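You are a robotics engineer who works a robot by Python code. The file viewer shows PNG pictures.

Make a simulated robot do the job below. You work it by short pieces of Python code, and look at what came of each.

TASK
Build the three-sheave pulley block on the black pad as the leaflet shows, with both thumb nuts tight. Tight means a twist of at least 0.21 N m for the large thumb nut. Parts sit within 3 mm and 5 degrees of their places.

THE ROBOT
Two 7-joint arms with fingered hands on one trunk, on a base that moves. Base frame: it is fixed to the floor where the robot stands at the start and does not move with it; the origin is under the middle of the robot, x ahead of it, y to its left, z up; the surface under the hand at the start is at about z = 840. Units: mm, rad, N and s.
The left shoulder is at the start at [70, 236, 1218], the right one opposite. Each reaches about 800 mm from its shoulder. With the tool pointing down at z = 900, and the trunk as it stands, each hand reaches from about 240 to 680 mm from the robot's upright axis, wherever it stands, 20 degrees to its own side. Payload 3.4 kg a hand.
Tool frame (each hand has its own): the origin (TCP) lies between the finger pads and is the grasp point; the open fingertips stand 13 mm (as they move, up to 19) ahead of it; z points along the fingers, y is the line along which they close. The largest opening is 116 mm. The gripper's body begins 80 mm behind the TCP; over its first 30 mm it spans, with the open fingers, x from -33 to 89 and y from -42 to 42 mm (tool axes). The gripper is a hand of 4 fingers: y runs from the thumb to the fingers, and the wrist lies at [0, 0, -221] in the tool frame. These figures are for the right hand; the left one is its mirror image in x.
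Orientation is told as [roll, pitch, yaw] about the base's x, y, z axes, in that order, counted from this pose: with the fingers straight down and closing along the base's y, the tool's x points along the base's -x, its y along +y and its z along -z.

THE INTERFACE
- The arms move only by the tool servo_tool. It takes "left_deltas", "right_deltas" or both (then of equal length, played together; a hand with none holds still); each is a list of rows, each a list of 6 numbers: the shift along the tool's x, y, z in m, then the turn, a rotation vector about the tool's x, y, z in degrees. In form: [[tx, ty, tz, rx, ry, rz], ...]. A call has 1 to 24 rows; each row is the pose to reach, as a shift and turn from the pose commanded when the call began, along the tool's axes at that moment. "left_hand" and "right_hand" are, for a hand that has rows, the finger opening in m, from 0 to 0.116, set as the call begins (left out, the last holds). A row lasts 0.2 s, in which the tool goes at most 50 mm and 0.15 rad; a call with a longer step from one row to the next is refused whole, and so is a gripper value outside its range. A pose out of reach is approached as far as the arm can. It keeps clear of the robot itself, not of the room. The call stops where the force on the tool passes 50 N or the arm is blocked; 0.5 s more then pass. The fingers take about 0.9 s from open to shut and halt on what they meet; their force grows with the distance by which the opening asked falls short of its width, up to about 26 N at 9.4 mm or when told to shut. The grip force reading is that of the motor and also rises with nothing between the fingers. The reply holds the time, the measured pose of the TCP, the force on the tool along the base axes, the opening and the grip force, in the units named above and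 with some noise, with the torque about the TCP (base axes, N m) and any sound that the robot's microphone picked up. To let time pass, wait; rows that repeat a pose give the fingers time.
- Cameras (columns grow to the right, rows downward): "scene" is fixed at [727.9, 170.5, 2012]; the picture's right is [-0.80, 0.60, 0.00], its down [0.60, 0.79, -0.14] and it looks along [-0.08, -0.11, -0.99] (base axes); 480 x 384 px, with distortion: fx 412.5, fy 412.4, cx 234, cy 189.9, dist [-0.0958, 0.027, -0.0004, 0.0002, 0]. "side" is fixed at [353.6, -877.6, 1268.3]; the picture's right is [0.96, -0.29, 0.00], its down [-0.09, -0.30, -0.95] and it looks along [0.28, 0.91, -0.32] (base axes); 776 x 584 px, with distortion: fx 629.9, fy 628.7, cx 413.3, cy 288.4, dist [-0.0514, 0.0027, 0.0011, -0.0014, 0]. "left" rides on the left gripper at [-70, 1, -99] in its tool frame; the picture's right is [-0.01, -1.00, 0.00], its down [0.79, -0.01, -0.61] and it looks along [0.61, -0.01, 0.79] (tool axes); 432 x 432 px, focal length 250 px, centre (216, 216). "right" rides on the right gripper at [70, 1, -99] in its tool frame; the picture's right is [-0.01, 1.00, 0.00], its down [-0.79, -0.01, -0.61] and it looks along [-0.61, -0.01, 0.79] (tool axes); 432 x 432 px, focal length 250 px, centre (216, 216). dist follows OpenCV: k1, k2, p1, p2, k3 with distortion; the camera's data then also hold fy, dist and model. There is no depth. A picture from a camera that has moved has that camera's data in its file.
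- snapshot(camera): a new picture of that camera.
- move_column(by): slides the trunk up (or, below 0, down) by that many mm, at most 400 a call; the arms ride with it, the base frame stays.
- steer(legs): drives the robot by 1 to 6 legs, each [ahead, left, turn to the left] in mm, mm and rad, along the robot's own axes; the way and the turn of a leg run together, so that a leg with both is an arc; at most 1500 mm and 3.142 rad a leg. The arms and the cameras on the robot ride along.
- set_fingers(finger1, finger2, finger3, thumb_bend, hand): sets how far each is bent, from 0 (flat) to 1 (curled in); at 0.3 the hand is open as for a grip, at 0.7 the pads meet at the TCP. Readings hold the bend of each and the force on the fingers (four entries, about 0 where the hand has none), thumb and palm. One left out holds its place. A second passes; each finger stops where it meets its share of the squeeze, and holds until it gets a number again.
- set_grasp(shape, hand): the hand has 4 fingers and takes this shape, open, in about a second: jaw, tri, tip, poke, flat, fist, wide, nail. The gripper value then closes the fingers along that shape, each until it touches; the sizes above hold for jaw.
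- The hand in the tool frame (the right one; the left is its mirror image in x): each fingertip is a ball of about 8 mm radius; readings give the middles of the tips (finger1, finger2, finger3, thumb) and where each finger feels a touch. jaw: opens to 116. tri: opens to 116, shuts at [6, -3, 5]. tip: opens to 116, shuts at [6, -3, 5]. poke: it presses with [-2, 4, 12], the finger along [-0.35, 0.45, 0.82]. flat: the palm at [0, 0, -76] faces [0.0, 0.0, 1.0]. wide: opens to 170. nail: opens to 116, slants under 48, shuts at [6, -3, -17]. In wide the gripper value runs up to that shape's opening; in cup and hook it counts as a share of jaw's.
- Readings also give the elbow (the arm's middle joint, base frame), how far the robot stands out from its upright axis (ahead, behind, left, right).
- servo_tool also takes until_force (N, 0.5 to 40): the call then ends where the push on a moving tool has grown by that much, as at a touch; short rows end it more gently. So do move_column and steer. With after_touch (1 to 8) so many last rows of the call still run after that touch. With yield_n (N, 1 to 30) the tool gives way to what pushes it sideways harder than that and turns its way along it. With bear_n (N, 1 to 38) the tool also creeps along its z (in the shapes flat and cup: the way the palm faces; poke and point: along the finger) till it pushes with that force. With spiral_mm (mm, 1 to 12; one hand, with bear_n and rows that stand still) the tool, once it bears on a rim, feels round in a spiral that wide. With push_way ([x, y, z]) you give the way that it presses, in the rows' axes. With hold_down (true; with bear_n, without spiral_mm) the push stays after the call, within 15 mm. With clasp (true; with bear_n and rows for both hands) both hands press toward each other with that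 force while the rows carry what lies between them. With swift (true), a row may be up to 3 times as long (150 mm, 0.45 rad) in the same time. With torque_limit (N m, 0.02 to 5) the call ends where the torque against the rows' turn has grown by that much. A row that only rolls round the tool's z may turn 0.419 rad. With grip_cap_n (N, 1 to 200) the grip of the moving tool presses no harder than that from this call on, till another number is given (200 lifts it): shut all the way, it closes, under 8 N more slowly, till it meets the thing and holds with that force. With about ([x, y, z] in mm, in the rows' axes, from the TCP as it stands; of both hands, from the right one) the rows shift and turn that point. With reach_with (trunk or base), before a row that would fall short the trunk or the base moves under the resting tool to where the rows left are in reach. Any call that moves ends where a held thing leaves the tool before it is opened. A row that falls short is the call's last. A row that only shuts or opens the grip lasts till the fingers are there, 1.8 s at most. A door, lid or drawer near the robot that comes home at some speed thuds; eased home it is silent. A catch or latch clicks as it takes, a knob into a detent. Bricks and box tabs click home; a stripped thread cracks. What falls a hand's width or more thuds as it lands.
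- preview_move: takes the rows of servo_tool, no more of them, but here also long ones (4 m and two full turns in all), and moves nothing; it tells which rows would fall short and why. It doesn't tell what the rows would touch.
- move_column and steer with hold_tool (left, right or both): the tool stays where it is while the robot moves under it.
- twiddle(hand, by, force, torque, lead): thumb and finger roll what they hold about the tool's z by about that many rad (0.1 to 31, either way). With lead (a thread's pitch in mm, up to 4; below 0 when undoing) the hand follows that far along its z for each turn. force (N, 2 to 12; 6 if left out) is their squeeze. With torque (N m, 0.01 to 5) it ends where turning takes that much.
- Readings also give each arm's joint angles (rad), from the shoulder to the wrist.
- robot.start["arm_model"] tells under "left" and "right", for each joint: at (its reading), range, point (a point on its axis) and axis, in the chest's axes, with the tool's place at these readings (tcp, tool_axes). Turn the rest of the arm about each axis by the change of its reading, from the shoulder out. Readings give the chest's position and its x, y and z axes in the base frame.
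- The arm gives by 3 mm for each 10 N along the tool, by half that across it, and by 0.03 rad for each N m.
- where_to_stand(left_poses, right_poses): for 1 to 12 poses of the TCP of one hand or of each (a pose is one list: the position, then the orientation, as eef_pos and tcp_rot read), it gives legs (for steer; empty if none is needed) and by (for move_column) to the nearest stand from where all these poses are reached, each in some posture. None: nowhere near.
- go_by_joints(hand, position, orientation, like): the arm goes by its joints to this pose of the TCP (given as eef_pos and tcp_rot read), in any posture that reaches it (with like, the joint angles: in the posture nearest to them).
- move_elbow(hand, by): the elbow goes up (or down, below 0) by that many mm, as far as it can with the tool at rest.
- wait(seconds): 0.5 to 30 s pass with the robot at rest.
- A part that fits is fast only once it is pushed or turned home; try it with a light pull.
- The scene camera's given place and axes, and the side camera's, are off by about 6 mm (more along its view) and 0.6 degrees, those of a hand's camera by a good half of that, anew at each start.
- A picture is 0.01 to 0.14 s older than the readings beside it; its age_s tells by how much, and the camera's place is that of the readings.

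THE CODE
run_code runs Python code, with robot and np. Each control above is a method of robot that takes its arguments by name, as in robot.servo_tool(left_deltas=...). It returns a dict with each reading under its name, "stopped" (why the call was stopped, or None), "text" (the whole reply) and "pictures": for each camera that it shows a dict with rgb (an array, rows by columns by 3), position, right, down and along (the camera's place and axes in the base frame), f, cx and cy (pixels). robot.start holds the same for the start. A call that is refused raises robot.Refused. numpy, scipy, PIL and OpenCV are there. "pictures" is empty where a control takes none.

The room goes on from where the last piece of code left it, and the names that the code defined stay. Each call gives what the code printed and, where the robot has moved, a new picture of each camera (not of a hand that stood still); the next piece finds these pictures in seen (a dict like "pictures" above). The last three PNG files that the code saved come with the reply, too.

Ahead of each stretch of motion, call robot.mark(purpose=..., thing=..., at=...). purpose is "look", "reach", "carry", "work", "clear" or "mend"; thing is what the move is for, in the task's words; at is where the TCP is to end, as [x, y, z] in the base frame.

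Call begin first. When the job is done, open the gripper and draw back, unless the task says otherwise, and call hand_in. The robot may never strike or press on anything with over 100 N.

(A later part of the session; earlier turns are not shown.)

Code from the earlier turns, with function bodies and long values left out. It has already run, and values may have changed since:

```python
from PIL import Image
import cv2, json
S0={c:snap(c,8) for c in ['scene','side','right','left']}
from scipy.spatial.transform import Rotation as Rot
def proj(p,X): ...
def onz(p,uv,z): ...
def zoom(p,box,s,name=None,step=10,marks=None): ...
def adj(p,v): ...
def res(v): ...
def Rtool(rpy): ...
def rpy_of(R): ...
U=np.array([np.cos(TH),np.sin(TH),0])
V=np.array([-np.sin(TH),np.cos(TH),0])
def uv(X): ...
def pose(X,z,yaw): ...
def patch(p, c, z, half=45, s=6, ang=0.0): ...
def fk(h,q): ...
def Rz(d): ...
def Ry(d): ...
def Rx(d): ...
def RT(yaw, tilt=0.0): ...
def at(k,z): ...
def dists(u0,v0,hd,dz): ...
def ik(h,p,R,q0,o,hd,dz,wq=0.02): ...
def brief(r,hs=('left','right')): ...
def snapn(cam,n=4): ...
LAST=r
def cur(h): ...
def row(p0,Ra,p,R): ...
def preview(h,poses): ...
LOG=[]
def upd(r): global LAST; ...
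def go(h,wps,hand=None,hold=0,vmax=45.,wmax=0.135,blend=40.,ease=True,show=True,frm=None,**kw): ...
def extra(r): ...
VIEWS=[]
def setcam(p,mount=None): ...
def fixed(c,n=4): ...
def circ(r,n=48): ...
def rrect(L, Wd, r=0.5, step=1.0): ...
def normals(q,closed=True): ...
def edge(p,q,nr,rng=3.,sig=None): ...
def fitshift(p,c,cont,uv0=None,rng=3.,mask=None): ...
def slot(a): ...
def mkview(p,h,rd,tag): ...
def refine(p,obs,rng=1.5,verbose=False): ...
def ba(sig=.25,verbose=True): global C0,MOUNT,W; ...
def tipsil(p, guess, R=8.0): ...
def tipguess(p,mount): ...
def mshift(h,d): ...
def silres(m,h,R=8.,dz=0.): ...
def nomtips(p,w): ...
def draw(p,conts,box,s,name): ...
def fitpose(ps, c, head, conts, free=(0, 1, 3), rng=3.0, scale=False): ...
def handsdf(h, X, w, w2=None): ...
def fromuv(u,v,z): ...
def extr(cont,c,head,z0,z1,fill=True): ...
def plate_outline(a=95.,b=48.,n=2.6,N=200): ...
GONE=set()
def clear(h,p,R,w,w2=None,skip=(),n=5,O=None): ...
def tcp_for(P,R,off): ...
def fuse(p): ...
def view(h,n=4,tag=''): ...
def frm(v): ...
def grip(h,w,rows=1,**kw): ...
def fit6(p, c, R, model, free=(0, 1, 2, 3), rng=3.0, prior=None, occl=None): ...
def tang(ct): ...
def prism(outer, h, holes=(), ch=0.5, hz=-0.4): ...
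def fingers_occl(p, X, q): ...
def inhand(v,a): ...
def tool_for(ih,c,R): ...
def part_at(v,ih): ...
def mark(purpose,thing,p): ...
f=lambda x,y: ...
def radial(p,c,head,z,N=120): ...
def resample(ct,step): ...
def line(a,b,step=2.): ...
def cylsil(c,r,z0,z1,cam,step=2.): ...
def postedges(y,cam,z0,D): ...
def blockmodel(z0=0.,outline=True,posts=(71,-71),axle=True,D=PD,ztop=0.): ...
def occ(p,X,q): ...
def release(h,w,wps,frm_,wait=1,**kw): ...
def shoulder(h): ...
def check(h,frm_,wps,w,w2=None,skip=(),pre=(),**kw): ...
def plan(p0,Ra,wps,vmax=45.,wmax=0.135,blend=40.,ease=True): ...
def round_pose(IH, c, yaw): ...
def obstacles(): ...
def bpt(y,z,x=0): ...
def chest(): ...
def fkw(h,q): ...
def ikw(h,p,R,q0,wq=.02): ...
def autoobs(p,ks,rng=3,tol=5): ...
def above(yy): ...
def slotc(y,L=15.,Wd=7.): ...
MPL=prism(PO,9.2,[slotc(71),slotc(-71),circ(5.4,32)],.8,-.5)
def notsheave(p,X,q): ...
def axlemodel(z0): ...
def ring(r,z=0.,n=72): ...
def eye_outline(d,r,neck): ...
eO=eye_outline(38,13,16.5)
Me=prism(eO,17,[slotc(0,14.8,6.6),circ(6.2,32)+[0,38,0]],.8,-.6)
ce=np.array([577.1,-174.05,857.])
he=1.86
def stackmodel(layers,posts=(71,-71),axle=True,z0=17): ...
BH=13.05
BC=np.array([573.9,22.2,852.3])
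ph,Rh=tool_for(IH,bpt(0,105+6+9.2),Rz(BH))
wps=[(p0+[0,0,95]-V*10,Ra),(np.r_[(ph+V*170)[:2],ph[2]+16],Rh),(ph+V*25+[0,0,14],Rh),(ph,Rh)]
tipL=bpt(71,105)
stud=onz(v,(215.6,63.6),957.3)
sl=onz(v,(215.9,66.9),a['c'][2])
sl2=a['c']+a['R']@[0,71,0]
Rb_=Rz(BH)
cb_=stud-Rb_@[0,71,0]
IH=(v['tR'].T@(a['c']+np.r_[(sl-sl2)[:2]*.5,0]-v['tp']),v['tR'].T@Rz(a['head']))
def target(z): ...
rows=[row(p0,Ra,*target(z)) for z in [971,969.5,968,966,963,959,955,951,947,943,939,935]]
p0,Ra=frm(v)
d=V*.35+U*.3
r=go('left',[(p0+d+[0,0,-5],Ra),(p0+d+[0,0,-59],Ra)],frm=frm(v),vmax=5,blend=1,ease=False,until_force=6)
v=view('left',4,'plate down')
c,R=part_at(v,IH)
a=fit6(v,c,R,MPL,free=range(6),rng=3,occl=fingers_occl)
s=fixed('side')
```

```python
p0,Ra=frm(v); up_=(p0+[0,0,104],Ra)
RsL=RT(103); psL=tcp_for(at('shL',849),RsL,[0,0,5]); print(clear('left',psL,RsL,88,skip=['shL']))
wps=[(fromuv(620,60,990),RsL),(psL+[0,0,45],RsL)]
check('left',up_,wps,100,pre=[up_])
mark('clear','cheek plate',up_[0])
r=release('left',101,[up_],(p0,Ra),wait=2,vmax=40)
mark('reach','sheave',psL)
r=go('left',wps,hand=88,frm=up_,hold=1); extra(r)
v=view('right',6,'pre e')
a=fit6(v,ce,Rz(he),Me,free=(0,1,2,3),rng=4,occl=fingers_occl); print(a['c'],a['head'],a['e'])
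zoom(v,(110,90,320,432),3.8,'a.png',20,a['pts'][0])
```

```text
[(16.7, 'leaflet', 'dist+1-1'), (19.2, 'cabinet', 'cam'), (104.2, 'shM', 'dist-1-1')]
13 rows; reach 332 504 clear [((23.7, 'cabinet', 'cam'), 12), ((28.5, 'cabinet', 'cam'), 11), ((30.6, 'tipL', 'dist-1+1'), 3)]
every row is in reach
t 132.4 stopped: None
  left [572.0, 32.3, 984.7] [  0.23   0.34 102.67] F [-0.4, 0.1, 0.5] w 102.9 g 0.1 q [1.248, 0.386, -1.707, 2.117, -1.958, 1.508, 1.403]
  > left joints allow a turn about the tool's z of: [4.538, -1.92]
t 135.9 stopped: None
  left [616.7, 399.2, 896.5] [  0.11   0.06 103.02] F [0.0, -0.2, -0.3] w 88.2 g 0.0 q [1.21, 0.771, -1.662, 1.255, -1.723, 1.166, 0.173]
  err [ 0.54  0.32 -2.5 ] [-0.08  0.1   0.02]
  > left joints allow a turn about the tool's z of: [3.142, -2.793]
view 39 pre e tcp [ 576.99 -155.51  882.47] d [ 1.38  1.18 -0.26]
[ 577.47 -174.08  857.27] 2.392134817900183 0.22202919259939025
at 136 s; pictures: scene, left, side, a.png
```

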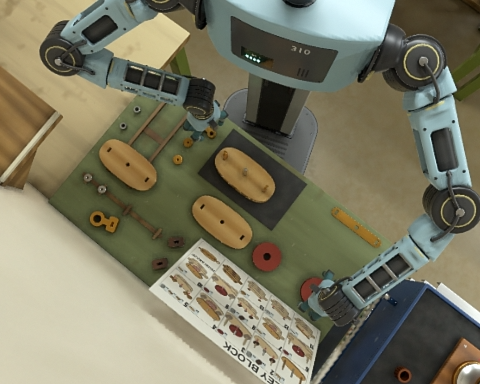

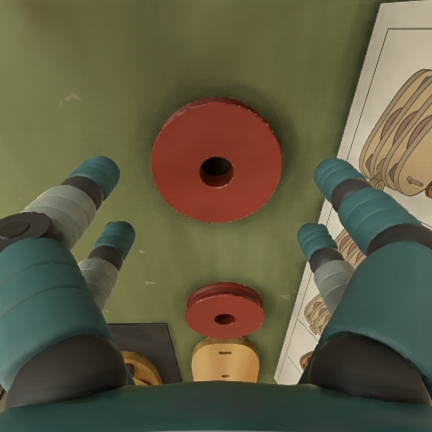

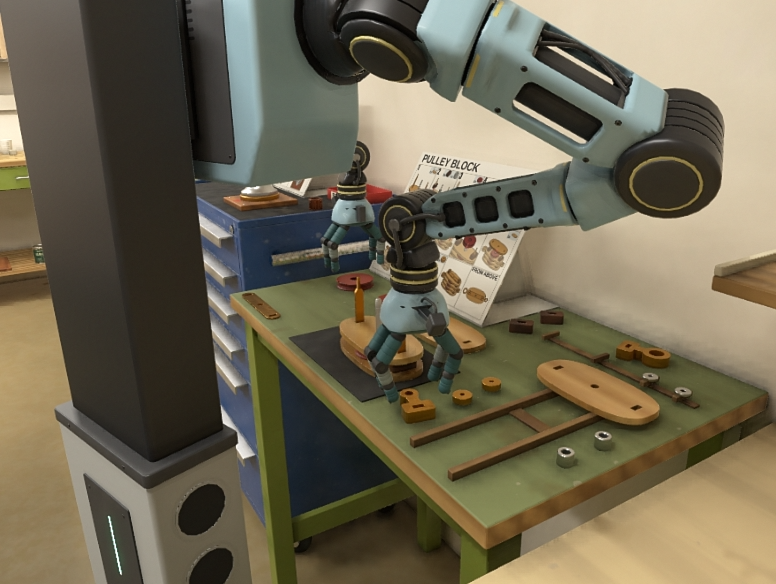

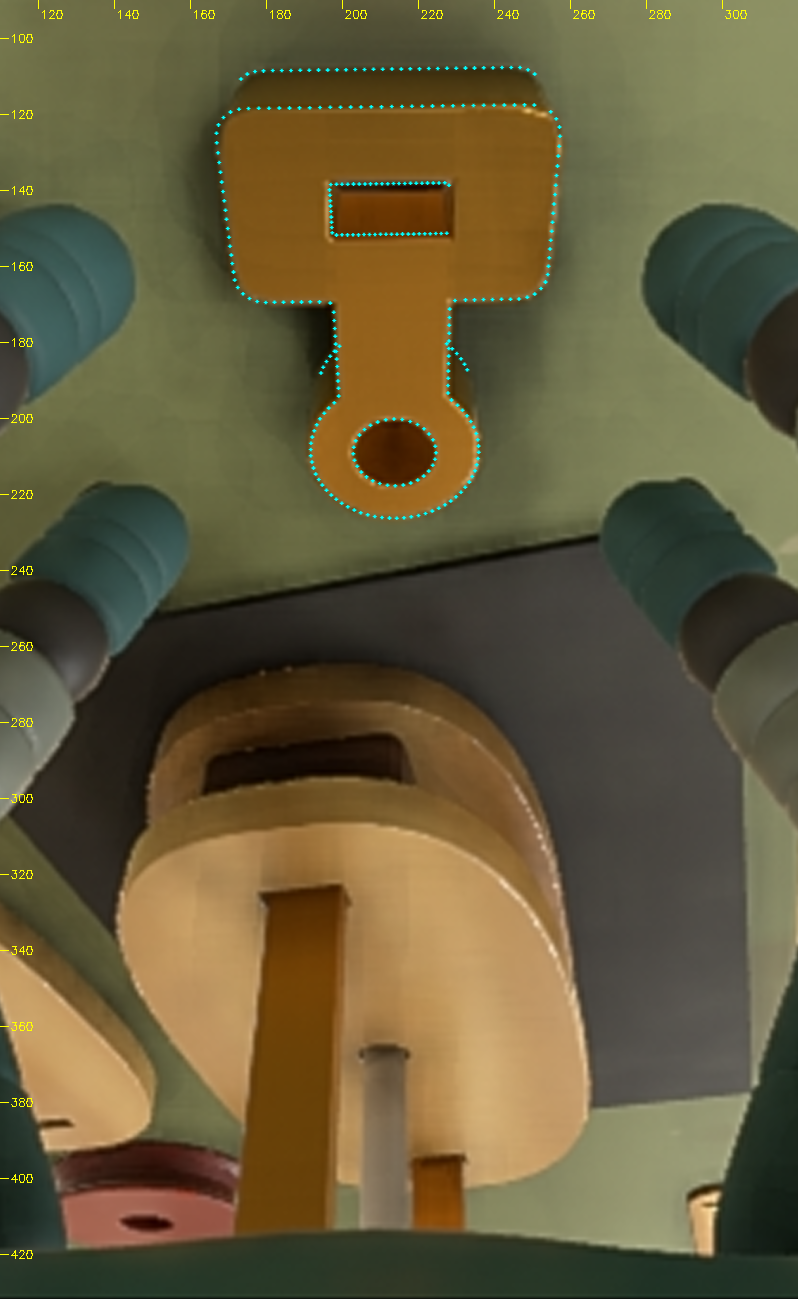

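```python
Re=RT(a['head']+90); pe=tcp_for(a['c']+[0,0,-7.8],Re,[19,0,5])
mark('reach','small eye',pe)
r=go('right',[(pe+[0,0,14],Re),(pe,Re)],frm=frm(v),vmax=10,blend=5,until_force=4); extra(r)
if not r['stopped']: r=grip('right',10,grip_cap_n=20); print(r.get('right_touch'))
v=view('right',6,'grip e')
a=fit6(v,v['tp']+v['tR']@np.array([19,0,-2.8]),a['R'],Me,free=range(6),rng=5,occl=fingers_occl); print(a['c'],a['head'],a['x'],a['e'])
IH=inhand(v,a); print(IH[0]); GONE|={'e_s','e_r'}
zoom(v,(120,100,320,280),6,'a.png',20,a['pts'][0])
ph,Rh=tool_for(IH,bpt(-71,105+14+17),Rz(BH+180)); p0,Ra=frm(v)
wps=[(p0+U*8+[0,0,35],Ra),(fromuv(600,-300,950),RT(150)),(fromuv(600,-255,1000),RT(225)),(ph+U*8-V*8+[0,0,8],RT(272)),(ph,Rh)]
check('right',frm(v),wps,40,wmax=.145)
print([uv(p).round() for p,R in plan(p0,Ra,wps,wmax=.145)])
```

```text
t 137.4 stopped: None
  right [575.8, -154.4, 855.6] [ 0.    0.06 92.48] F [0.3, 0.1, -0.1] w 54.7 g 0.1 q [0.871, 0.885, -1.995, 2.314, -2.602, 1.279, 2.241]
  err [-0.87  0.7   1.13] [-0.06 -0.    0.08]
  > right joints allow a turn about the tool's z of: [1.222, -5.585]
t 138.8 stopped: None
  right [577.1, -153.6, 854.5] [ 0.    0.06 92.48] F [0.2, -1.3, -0.2] w 32.4 g 20.4 q [0.871, 0.885, -1.995, 2.313, -2.604, 1.278, 2.241]
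  tips [[18.6, 27.1, 4.8], [-18.6, 18.0, 3.3], [-19.5, -17.9, 3.0], [18.7, -25.5, 4.2]] ff [20.6, 16.5, 16.0, 0.0, 20.9, 0.1]
  > right joints allow a turn about the tool's z of: [1.222, -5.585]
[[18.6, 22.0, 4.6], [-20.4, 13.6, 3.9], [-18.9, -12.6, 2.9], [18.8, -20.0, 4.0]]
view 40 grip e tcp [ 577.12 -153.74  854.64] d [ 0.04 -0.28  0.28]
[ 576.87 -173.26  858.38] 1.9560377511452394 [-1.08 -0.54  0.91 -0.43  0.49 -0.19] 0.1898694580250181
[19.5   1.11 -3.71]
27 rows; reach 254 274 clear [((21.0, 'n1', 'dist+1-1'), 0), ((23.4, 'tipR', 'dist+1-1'), 21), ((23.6, 'tipR', 'dist+1-1'), 22)]
right hand would fall short: row 21, 22, 23, 24 (row 21: joint 6, 7 at its end (1 is at the shoulder); short by 5.0 mm and 1.92 rad; another posture of the arm reaches the last pose; with reach_with the robot looks for a place from which the rows are in reach)
[array([ 523., -296.,  874.]), array([ 531., -296.,  894.]), array([ 542., -297.,  902.]), array([ 552., -298.,  911.]), array([ 563., -298.,  920.]), array([ 574., -299.,  928.]), array([ 584., -299.,  937.]), array([ 594., -299.,  945.]), array([ 600., -297.,  953.]), array([ 600., -293.,  958.]), array([ 600., -288.,  964.]), array([ 600., -283.,  969.]), array([ 600., -278.,  975.]), array([ 600., -273.,  980.]), array([ 600., -268.,  986.]), array([ 600., -263.,  991.]), array([ 600., -258.,  997.]), array([ 597., -253.,  999.]), array([ 591., -247.,  998.]), array([ 585., -242.,  997.]), array([ 579., -236.,  995.]), array([ 573., -231.,  994.]), array([ 566., -225.,  992.]), array([ 562., -221.,  990.]), array([ 559., -218.,  987.]), array([ 557., -216.,  985.]), array([ 557., -216.,  984.])]
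at 139 s; pictures: scene, right, side, a.png
```

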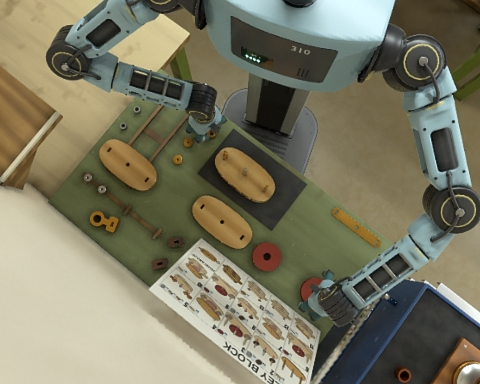

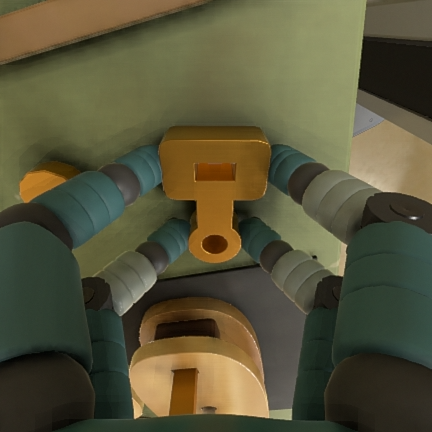

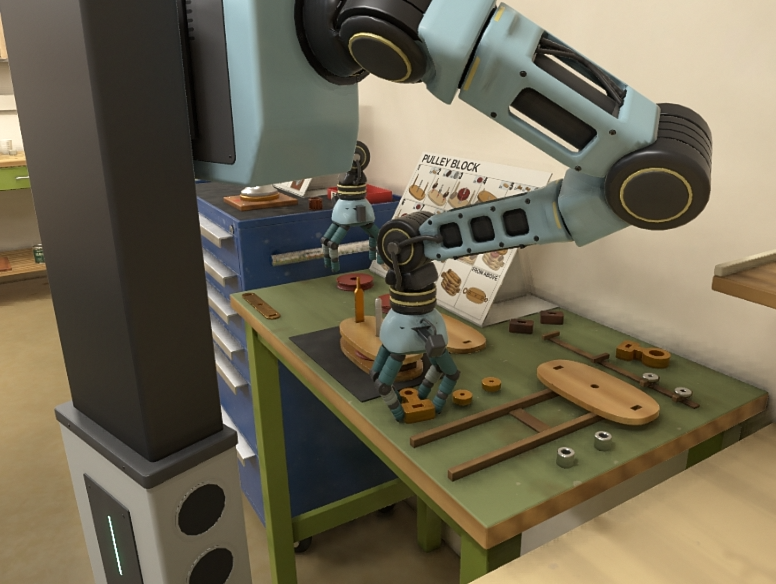

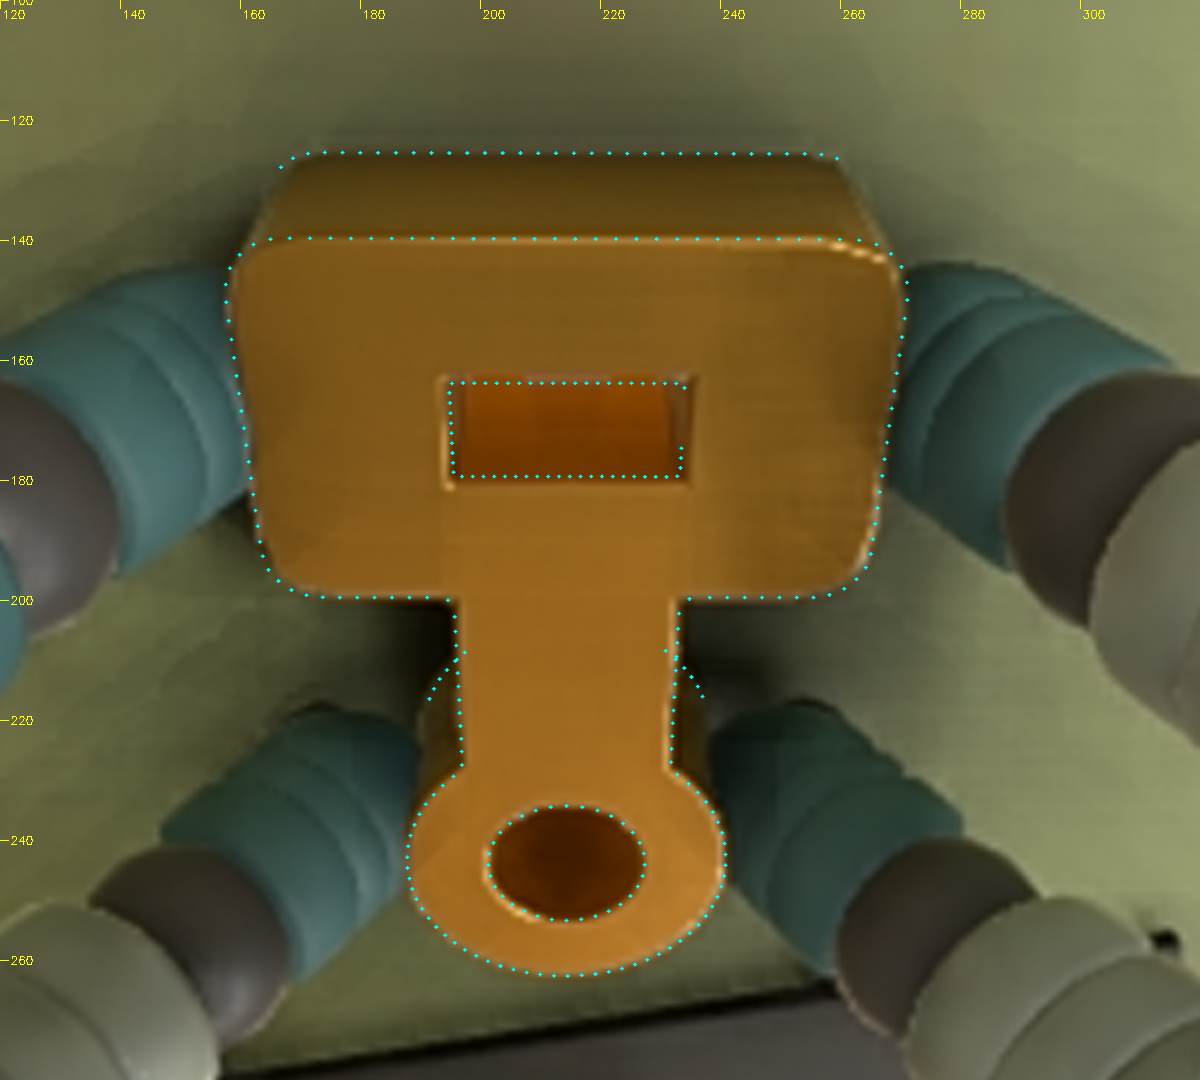

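```python
def rows_for(p0,Ra,path):
    out=[]; prev=np.zeros(3)
    for p,R in path:
        rw=row(p0,Ra,p,R); rv=np.array(rw[3:]); n=np.linalg.norm(rv)
        if n>90:
            alt=rv*(1-360/n)
            if np.linalg.norm(alt-prev)<np.linalg.norm(rv-prev): rv=alt
        prev=rv; out.append(rw[:3]+[float(x) for x in rv])
    return out
def preview(h,poses):
    p0,Ra=cur(h); return robot.preview_move(**{h+'_deltas':rows_for(p0,Ra,poses)})['text']
def go(h,wps,hand=None,hold=0,vmax=45.,wmax=0.135,blend=40.,ease=True,show=True,frm=None,**kw):
    p0,Ra=cur(h) if frm is None else frm
    path=plan(p0,Ra,wps,vmax,wmax,blend,ease); path+= [path[-1]]*hold
    while path:
        n=len(path)%24 or 24; part,path=path[:n],path[n:]
        a={h+'_deltas':rows_for(p0,Ra,part)}
        if hand is not None: a[h+'_hand']=hand/1000
        r=upd(robot.servo_tool(**a,**kw)); LOG.append((h,part[-1],r))
        if r['stopped']: break
        p0,Ra=part[-1]
    if show:
        brief(r,[h]); p,R=cur(h); print('  err',p-wps[-1][0],np.degrees(Rot.from_matrix(R@wps[-1][1].T).as_rotvec()))
    return r
wps=[(p0+U*10+[0,0,35],RT(100)),(fromuv(600,-300,950),RT(150)),(fromuv(600,-255,1003),RT(225)),(ph+U*8-V*8+[0,0,8],RT(272)),(ph,Rh)]
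check('right',frm(v),wps,40,wmax=.145)
```

```text
27 rows; reach 253 276 clear [((17.8, 'n1', 'dist+1-1'), 0), ((23.8, 'tipR', 'dist+1-1'), 22), ((23.9, 'tipR', 'dist+1-1'), 21)]
every row is in reach
at 139 s; pictures: scene, side
```

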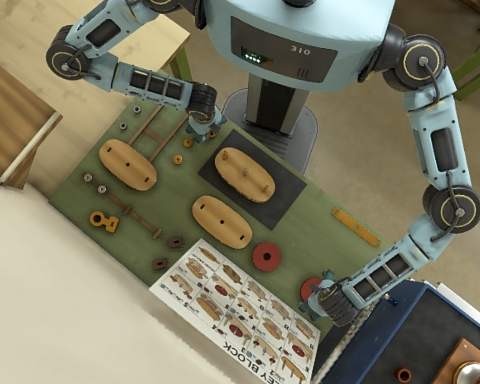

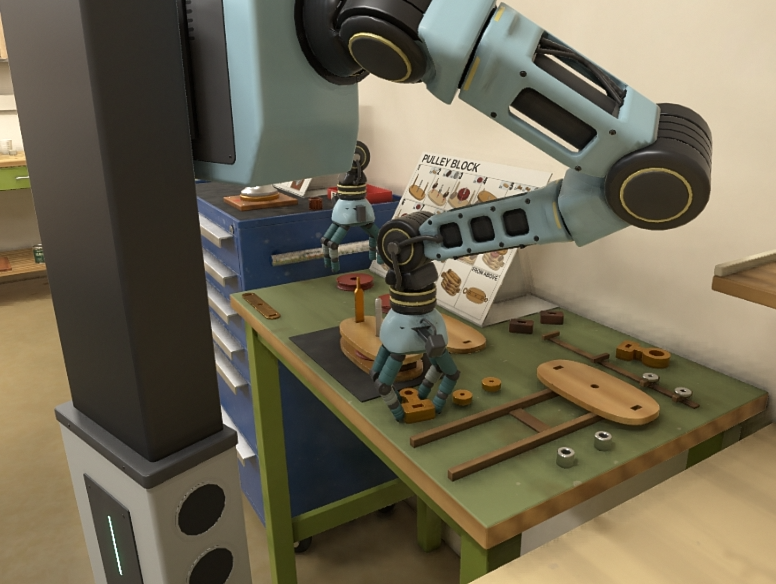

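```python
mark('carry','small eye',tool_for(IH,bpt(-71,44),Rz(BH+180))[0])
r=go('right',wps,frm=frm(v),hold=3,wmax=.145); extra(r)
v=view('right',8,'hover e')
c,R=part_at(v,IH); a=fit6(v,c,R,Me,free=range(6),rng=3,occl=fingers_occl); print(a['c'],a['head'],a['x'],a['e'],'bottom',a['c']+a['R']@[0,0,-17])
def hidden(outline,pose,h,margin=1.5):
    c,R=pose
    def f(p,X,q):
        m=np.zeros((432,432),np.uint8)
        for dz in np.linspace(0,-h,6): cv2.fillPoly(m,[np.int32(np.round(proj(p,c+(outline+[0,0,dz])@R.T)))],1)
        m=cv2.dilate(m,np.ones((7,7),np.uint8)); qi=np.clip(np.round(q).astype(int),0,431)
        return (1-m[qi[:,1],qi[:,0]])*fingers_occl(p,X,q)
    return f
def topmodel(zt,posts=(71,-71),axle=True,foot=True):
    base=blockmodel(z0=zt,posts=posts,axle=axle,ztop=zt)
    def m(cam):
        P,T,Wt=base(cam); keep=P[:,2]>zt-4; P,T,Wt=P[keep],T[keep],Wt[keep]
        return P,T,Wt
    return m
ZP1=26.8
for fr in [(0,1,3),(0,1,2,3)]:
    b=fit6(v,BC,Rz(BH),topmodel(ZP1,posts=(-71,)),free=fr,rng=4,occl=hidden(eO,(a['c'],a['R']),17)); print(b['c'],b['head'],b['c']+b['R']@[0,-71,0],b['e'])
zoom(v,(110,0,320,210),6.5,'a.png',20,np.vstack([a['pts'][0],b['pts'][0]]))
```

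```text
t 145.4 stopped: None
  right [592.6, -67.5, 984.7] [  0.06   0.86 -76.72] F [0.1, 0.1, -2.5] w 32.5 g 19.7 q [1.59, 0.588, -2.059, 2.426, -1.946, 1.241, -0.895]
  err [-0.85 -1.37  0.31] [ 0.24  0.19 -0.34]
  > right joints allow a turn about the tool's z of: [4.363, -2.269]
view 41 hover e tcp [592.   -67.24 984.29] d [-1.19  0.52 -0.81]
[588.81 -48.69 988.06] -167.57595773241727 [ 0.2  -0.63 -0.2  -0.32 -0.37 -0.33] 0.24477748529145188 bottom [588.62 -48.57 971.06]
[574.97  20.65 852.3 ] 11.879578353400905 [589.59 -48.83 852.3 ] 0.2670149452079768
[573.86  21.9  855.25] 12.611225692960572 [589.36 -47.39 855.25] 0.11731517060478605
at 145 s; pictures: scene, right, side, a.png
```

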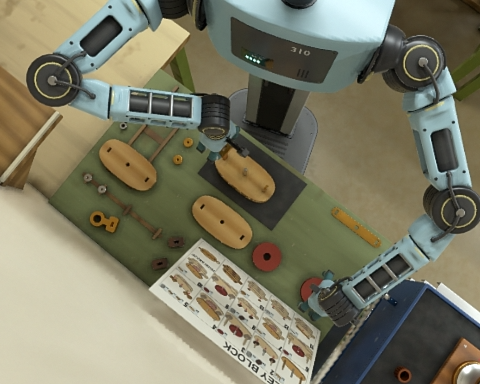

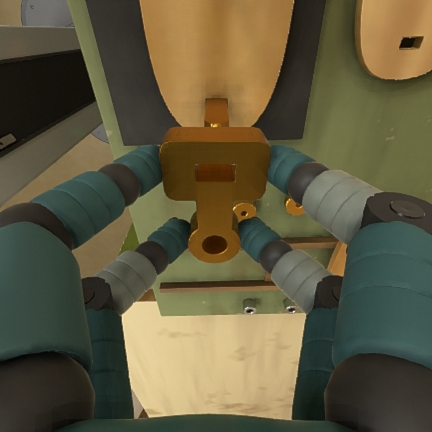

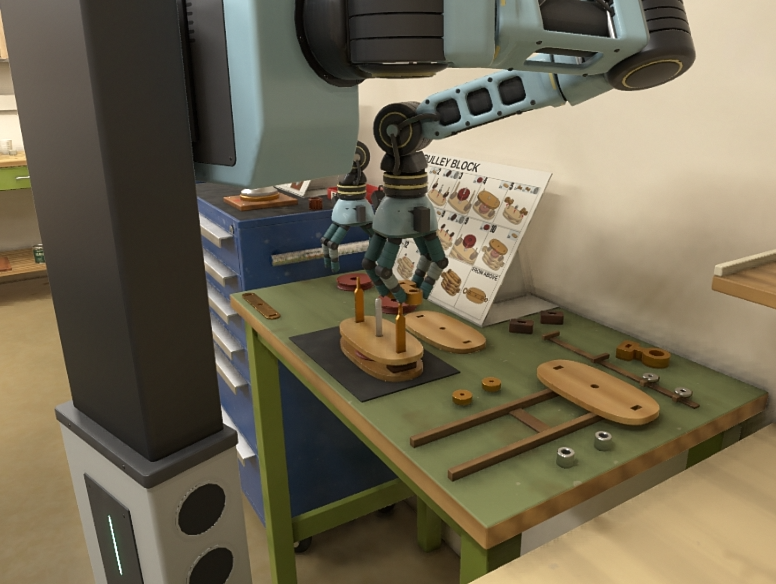

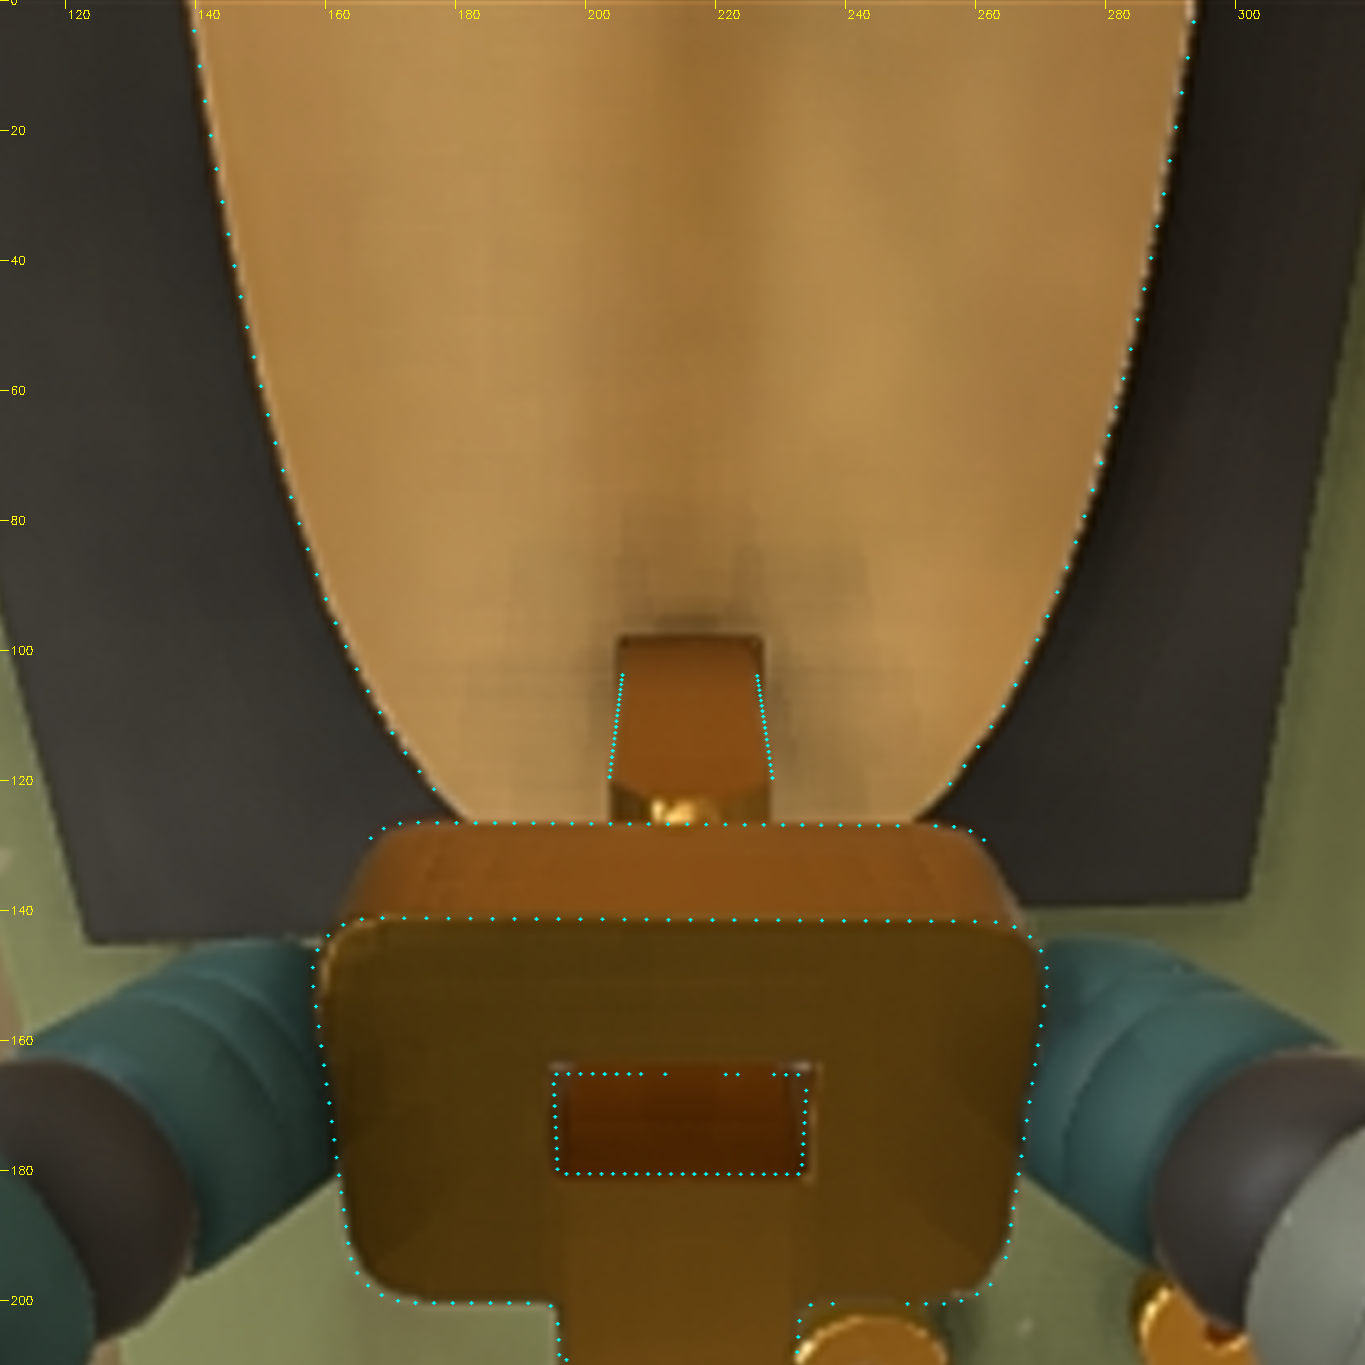

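```python
def hline(p,y0,x0,x1,rng=2.5):
    q=np.c_[np.arange(x0,x1+.1,1.),np.full(int(x1-x0)+1,float(y0))]; off,g=edge(p,q,np.tile([0,1.],(len(q),1)),rng); return np.array([q[:,0].mean(),np.median((q[:,1]+off)[g>0])])
Vb=Rz(BH)@[0,1,0]; Ub=Rz(BH)@[1,0,0]
vv=VIEWS[36]; print('slot outer width',np.linalg.norm(onz(vv,(216,53.3),971.8)-onz(vv,(216,80.5),971.8)))
f1=hline(v,97.5,209,223); print(f1,onz(v,f1,879.3)-4.05*Vb)
print(onz(v,(216.1,120.0),930.9)-3*Vb, onz(v,(216.1,122.6),936.4)-3*Vb)
zoom(v,(195,90,240,132),24,'a.png',5)
# same measures in the left hand's earlier hover, where the outcome is known
vv=VIEWS[18]; print('left cam: foot',onz(vv,(217.6,18.7),852.6)-3*Vb,'shoulder',onz(vv,(217,94.3),930.9)-3*Vb,onz(vv,(217,100.7),936.4)-3*Vb)
vv=VIEWS[7]; print('right cam: shoulder',onz(vv,(211.2,79.8),930.9)+3*Vb,onz(vv,(211.2,86.6),936.4)+3*Vb)
```

```text
slot outer width 7.997732350064189
[216.   97.5] [589.42 -47.51 879.3 ]
[589.35 -47.62 930.9 ] [589.29 -47.44 936.4 ]
left cam: foot [590.42 -47.84 852.6 ] shoulder [590.52 -48.77 930.9 ] [590.5  -48.57 936.4 ]
right cam: shoulder [558.79  92.38 930.9 ] [558.81  92.04 936.4 ]
at 145 s; pictures: a.png
```

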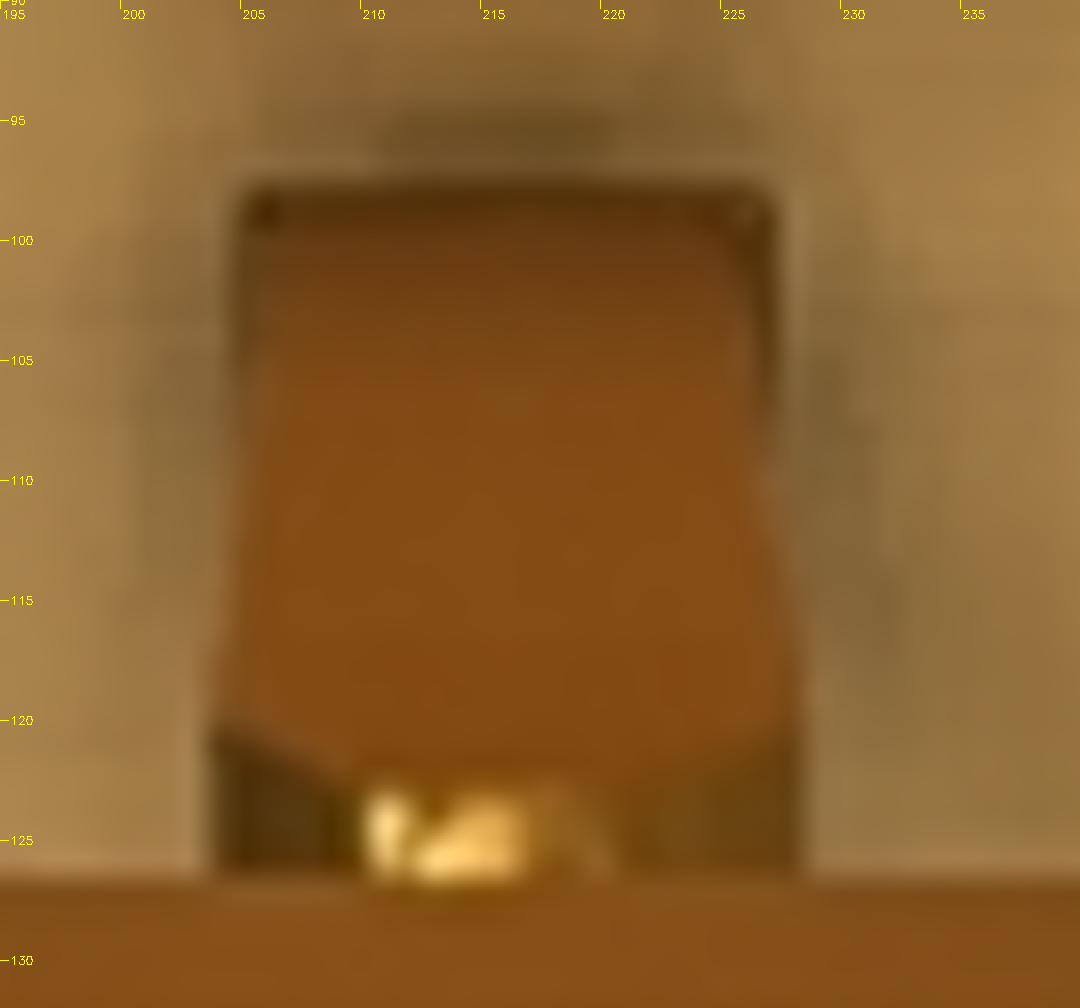

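```python
BH=12.85
IH=(inhand(v,a)[0]-np.array([.35,0,-.5]),inhand(v,a)[1])
def lower(h,v,IH,xy,head,zs,force=8):
    p0,Ra=frm(v); path=[tool_for(IH,[xy[0],xy[1],z],Rz(head)) for z in zs]
    r=upd(robot.servo_tool(**{h+'_deltas':rows_for(p0,Ra,path)},until_force=force)); brief(r,[h]); extra(r); return r
zs=[985,981,978,976,974,971,967]+list(np.arange(962,892,-5))
r=lower('right',v,IH,(589.35,-47.5),BH+180,zs); 
v=view('right',4,'e down'); c,R=part_at(v,IH); a=fit6(v,c,R,Me,free=range(6),rng=3,occl=fingers_occl); print(a['c'],a['head'],a['x'],a['e'])
s=fixed('side'); zoom(s,(320,260,450,395),7,'a.png')
```

```text
t 148.3 stopped: stopped in row 12 (right hand): the force on the tool changed by as much as was asked; the commanded pose now lies on the row's line, as far along as the tool got
  right [593.9, -65.4, 952.2] [  0.86   0.29 -76.26] F [1.2, -0.2, -2.3] w 32.3 g 20.2 q [1.518, 0.546, -2.117, 2.358, -2.049, 1.216, -0.883]
  > right joints allow a turn about the tool's z of: [4.712, -2.443]
  > stopped in row 12 (right hand): the force on the tool changed by as much as was asked; the commanded pose now lies on the row's line, as far along as the tool got
view 42 e down tcp [593.88 -65.84 952.51] d [-0.04 -0.88  0.61]
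[590.65 -47.25 956.18] -167.5126067744923 [ 0.07  0.38  0.54 -0.35 -0.03 -0.86] 0.22974074631027783
at 148 s; pictures: scene, right, side, a.png
```

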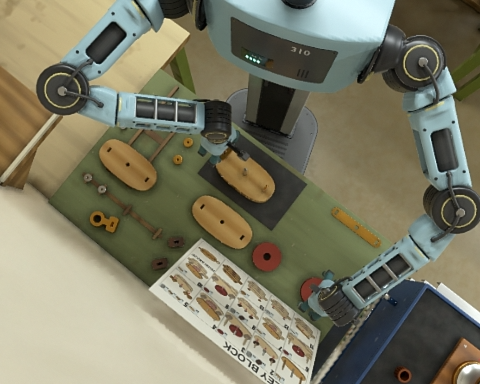

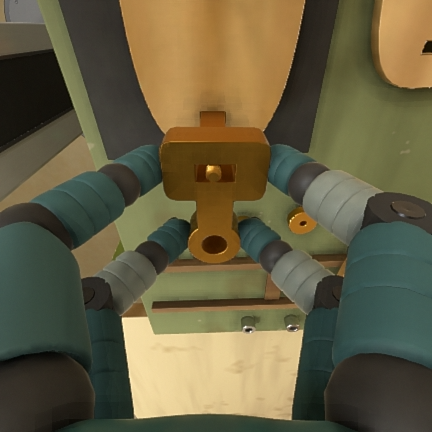

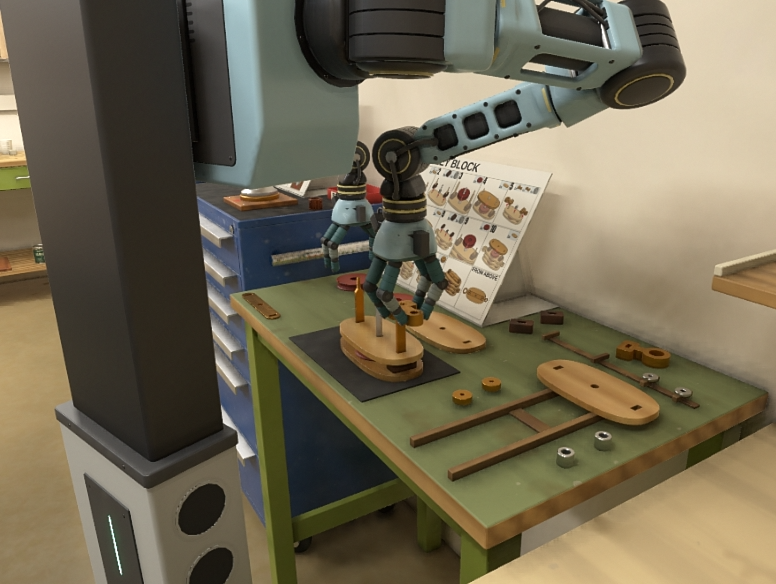

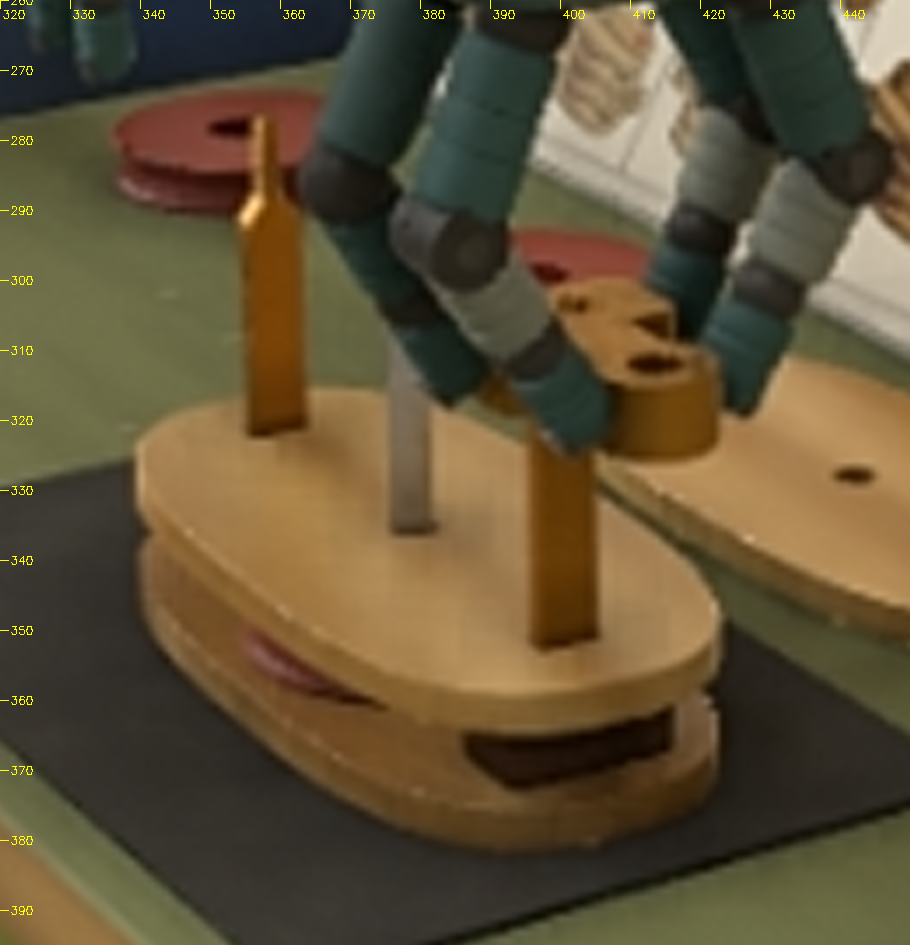

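```python
v=view('right',8,'e shoulder')
c,R=part_at(v,IH); a=fit6(v,c,R,Me,free=range(6),rng=3,occl=fingers_occl); print(a['c'],a['head'],a['x'],a['e'])
b=fit6(v,BC,Rz(BH),topmodel(ZP1,posts=(-71,)),free=(0,1,2,3),rng=4,occl=hidden(eO,(a['c'],a['R']),17)); print(b['c'],b['head'],b['c']+b['R']@[0,-71,0],b['e'])
f1=hline(v,111,206,220); print(f1,onz(v,f1,879.3)-4.0*Vb)
zoom(v,(175,100,255,195),12,'a.png',10,a['pts'][0]); print(LAST['right_ft_torque'],LAST['right_touch'])
```

```text
view 43 e shoulder tcp [593.88 -65.84 952.51] d [-0.04 -0.88  0.61]
[590.65 -47.26 956.17] -167.50949927219636 [ 0.07  0.38  0.53 -0.34 -0.02 -0.82] 0.2336224485241727
[573.97  23.32 856.66] 12.771582061319217 [589.66 -45.92 856.66] 0.2550403751993977
[213.  110.5] [590.59 -47.79 879.3 ]
[0.01, -0.02, 0.01] [[18.7, 22.7, 3.7], [-19.8, 12.8, 3.5], [-20.4, -13.2, 4.7], [19.5, -20.1, 4.7]]
at 148 s; pictures: a.png
```

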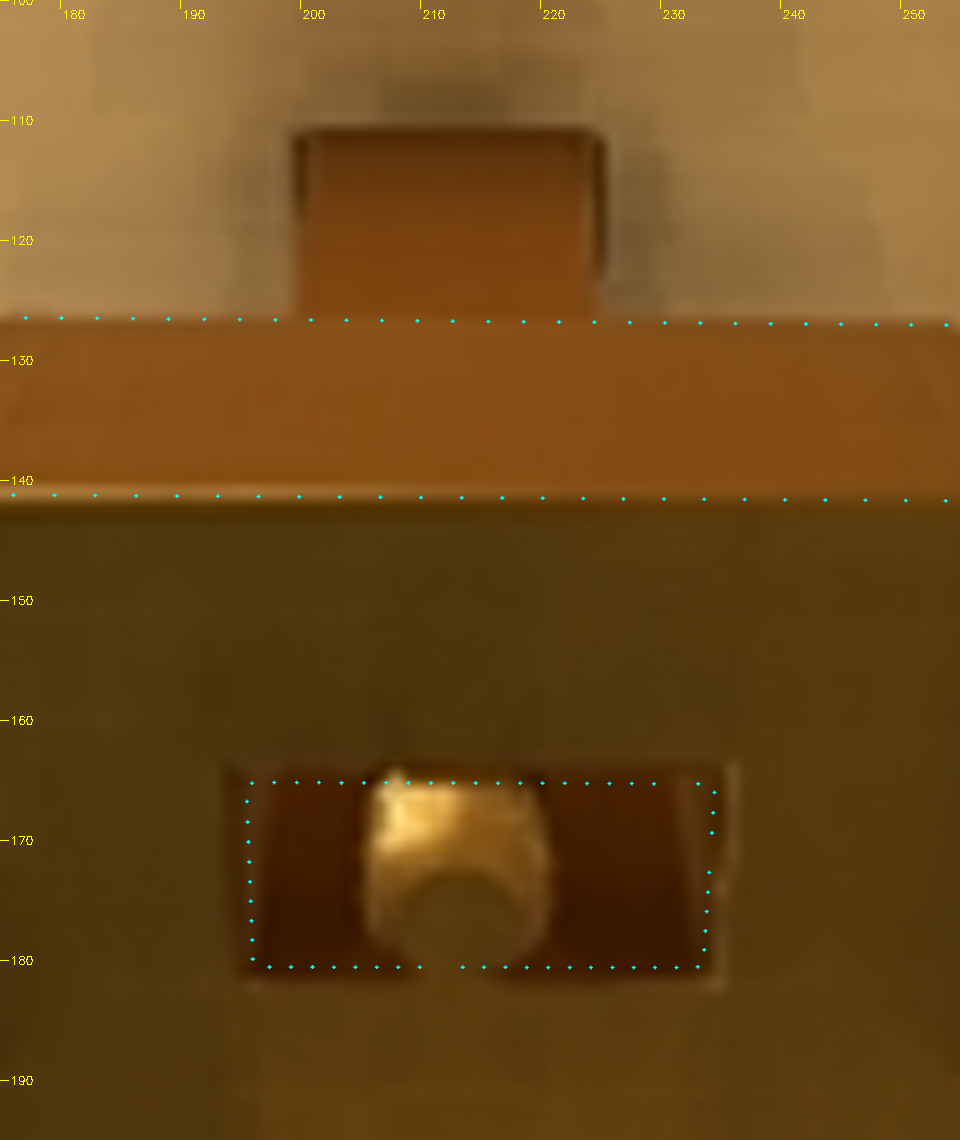

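```python
p0,Ra=frm(v); d=Ra@np.array([0,-.75,0])
path=[(p0+d+[0,0,z],Ra) for z in [0,-.5,-2,-4,-7]+list(np.arange(-12,-63,-5))]
r=upd(robot.servo_tool(right_deltas=rows_for(p0,Ra,path),until_force=10)); brief(r,['right']); extra(r)
v=view('right',4,'e down'); c,R=part_at(v,IH); a=fit6(v,c,R,Me,free=range(6),rng=3,occl=fingers_occl); print(a['c'],a['head'],a['x'],a['e'])
s=fixed('side'); zoom(s,(320,260,450,395),7,'a.png')
```

```text
t 152.5 stopped: stopped in row 16 (right hand): the force on the tool changed by as much as was asked; the commanded pose now lies on the row's line, as far along as the tool got
  right [592.4, -66.4, 894.7] [  0.63   0.29 -76.32] F [-0.9, -1.0, 0.3] w 32.7 g 19.6 q [1.388, 0.494, -2.197, 2.22, -2.196, 1.143, -0.874]
  > right joints allow a turn about the tool's z of: [4.712, -2.443]
  > stopped in row 16 (right hand): the force on the tool changed by as much as was asked; the commanded pose now lies on the row's line, as far along as the tool got
view 44 e down tcp [591.71 -65.9  893.99] d [-1.38  1.   -1.42]
[588.49 -47.39 897.79] -167.4542425572403 [ 0.06  0.3   0.66 -0.25 -0.27  0.24] 0.2752018567134603
at 153 s; pictures: scene, right, side, a.png
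```

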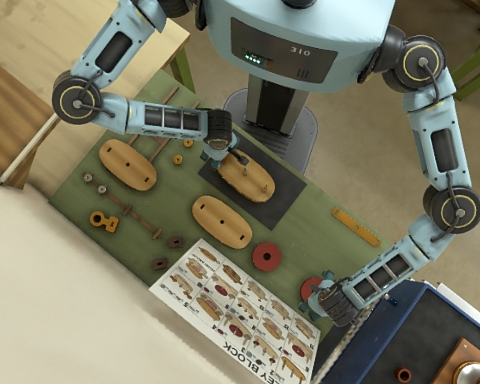

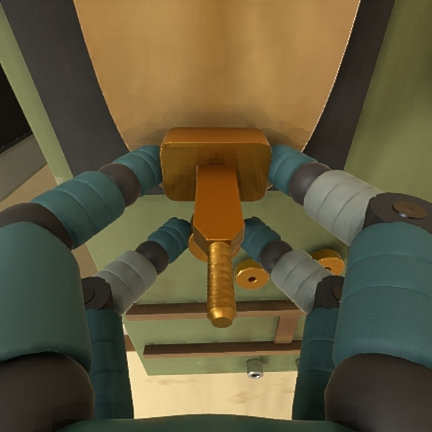

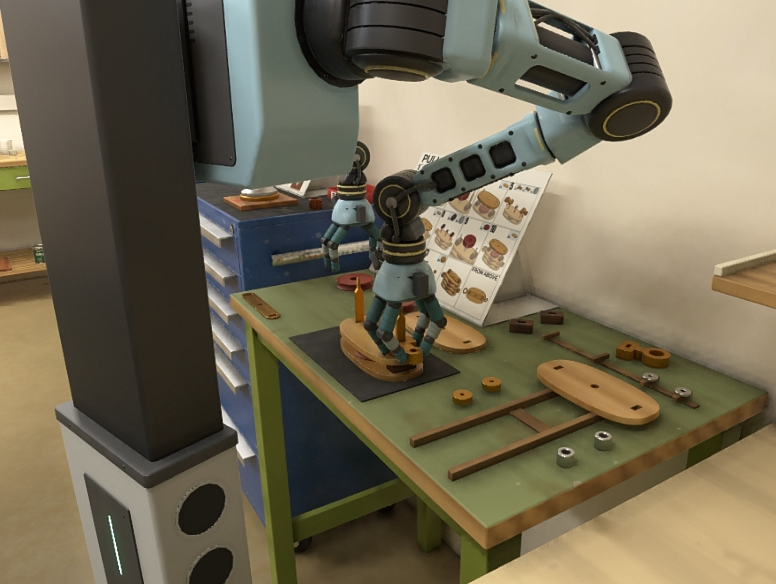

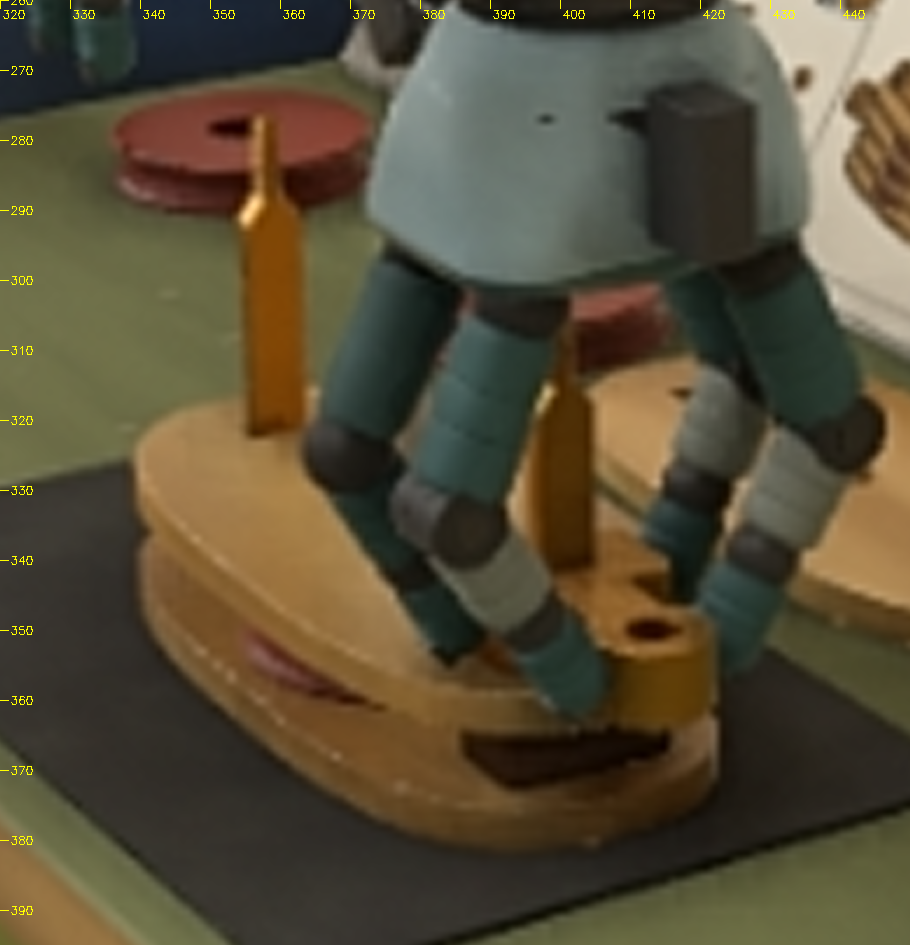

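```python
i1=zoom(S0['right'],(90,280,230,420),5.5,None,10); i2=zoom(S0['side'],(380,444,520,584),5.5,None,10)
Image.fromarray(np.hstack([i1,i2])).save('a.png')
i1=zoom(S0['side'],(696,370,776,450),9,None,10); i2=zoom(VIEWS[0],(20,100,100,180),9,None,10)
Image.fromarray(np.hstack([i1,i2])).save('b.png')
```

```text
at 153 s; pictures: a.png, b.png
```

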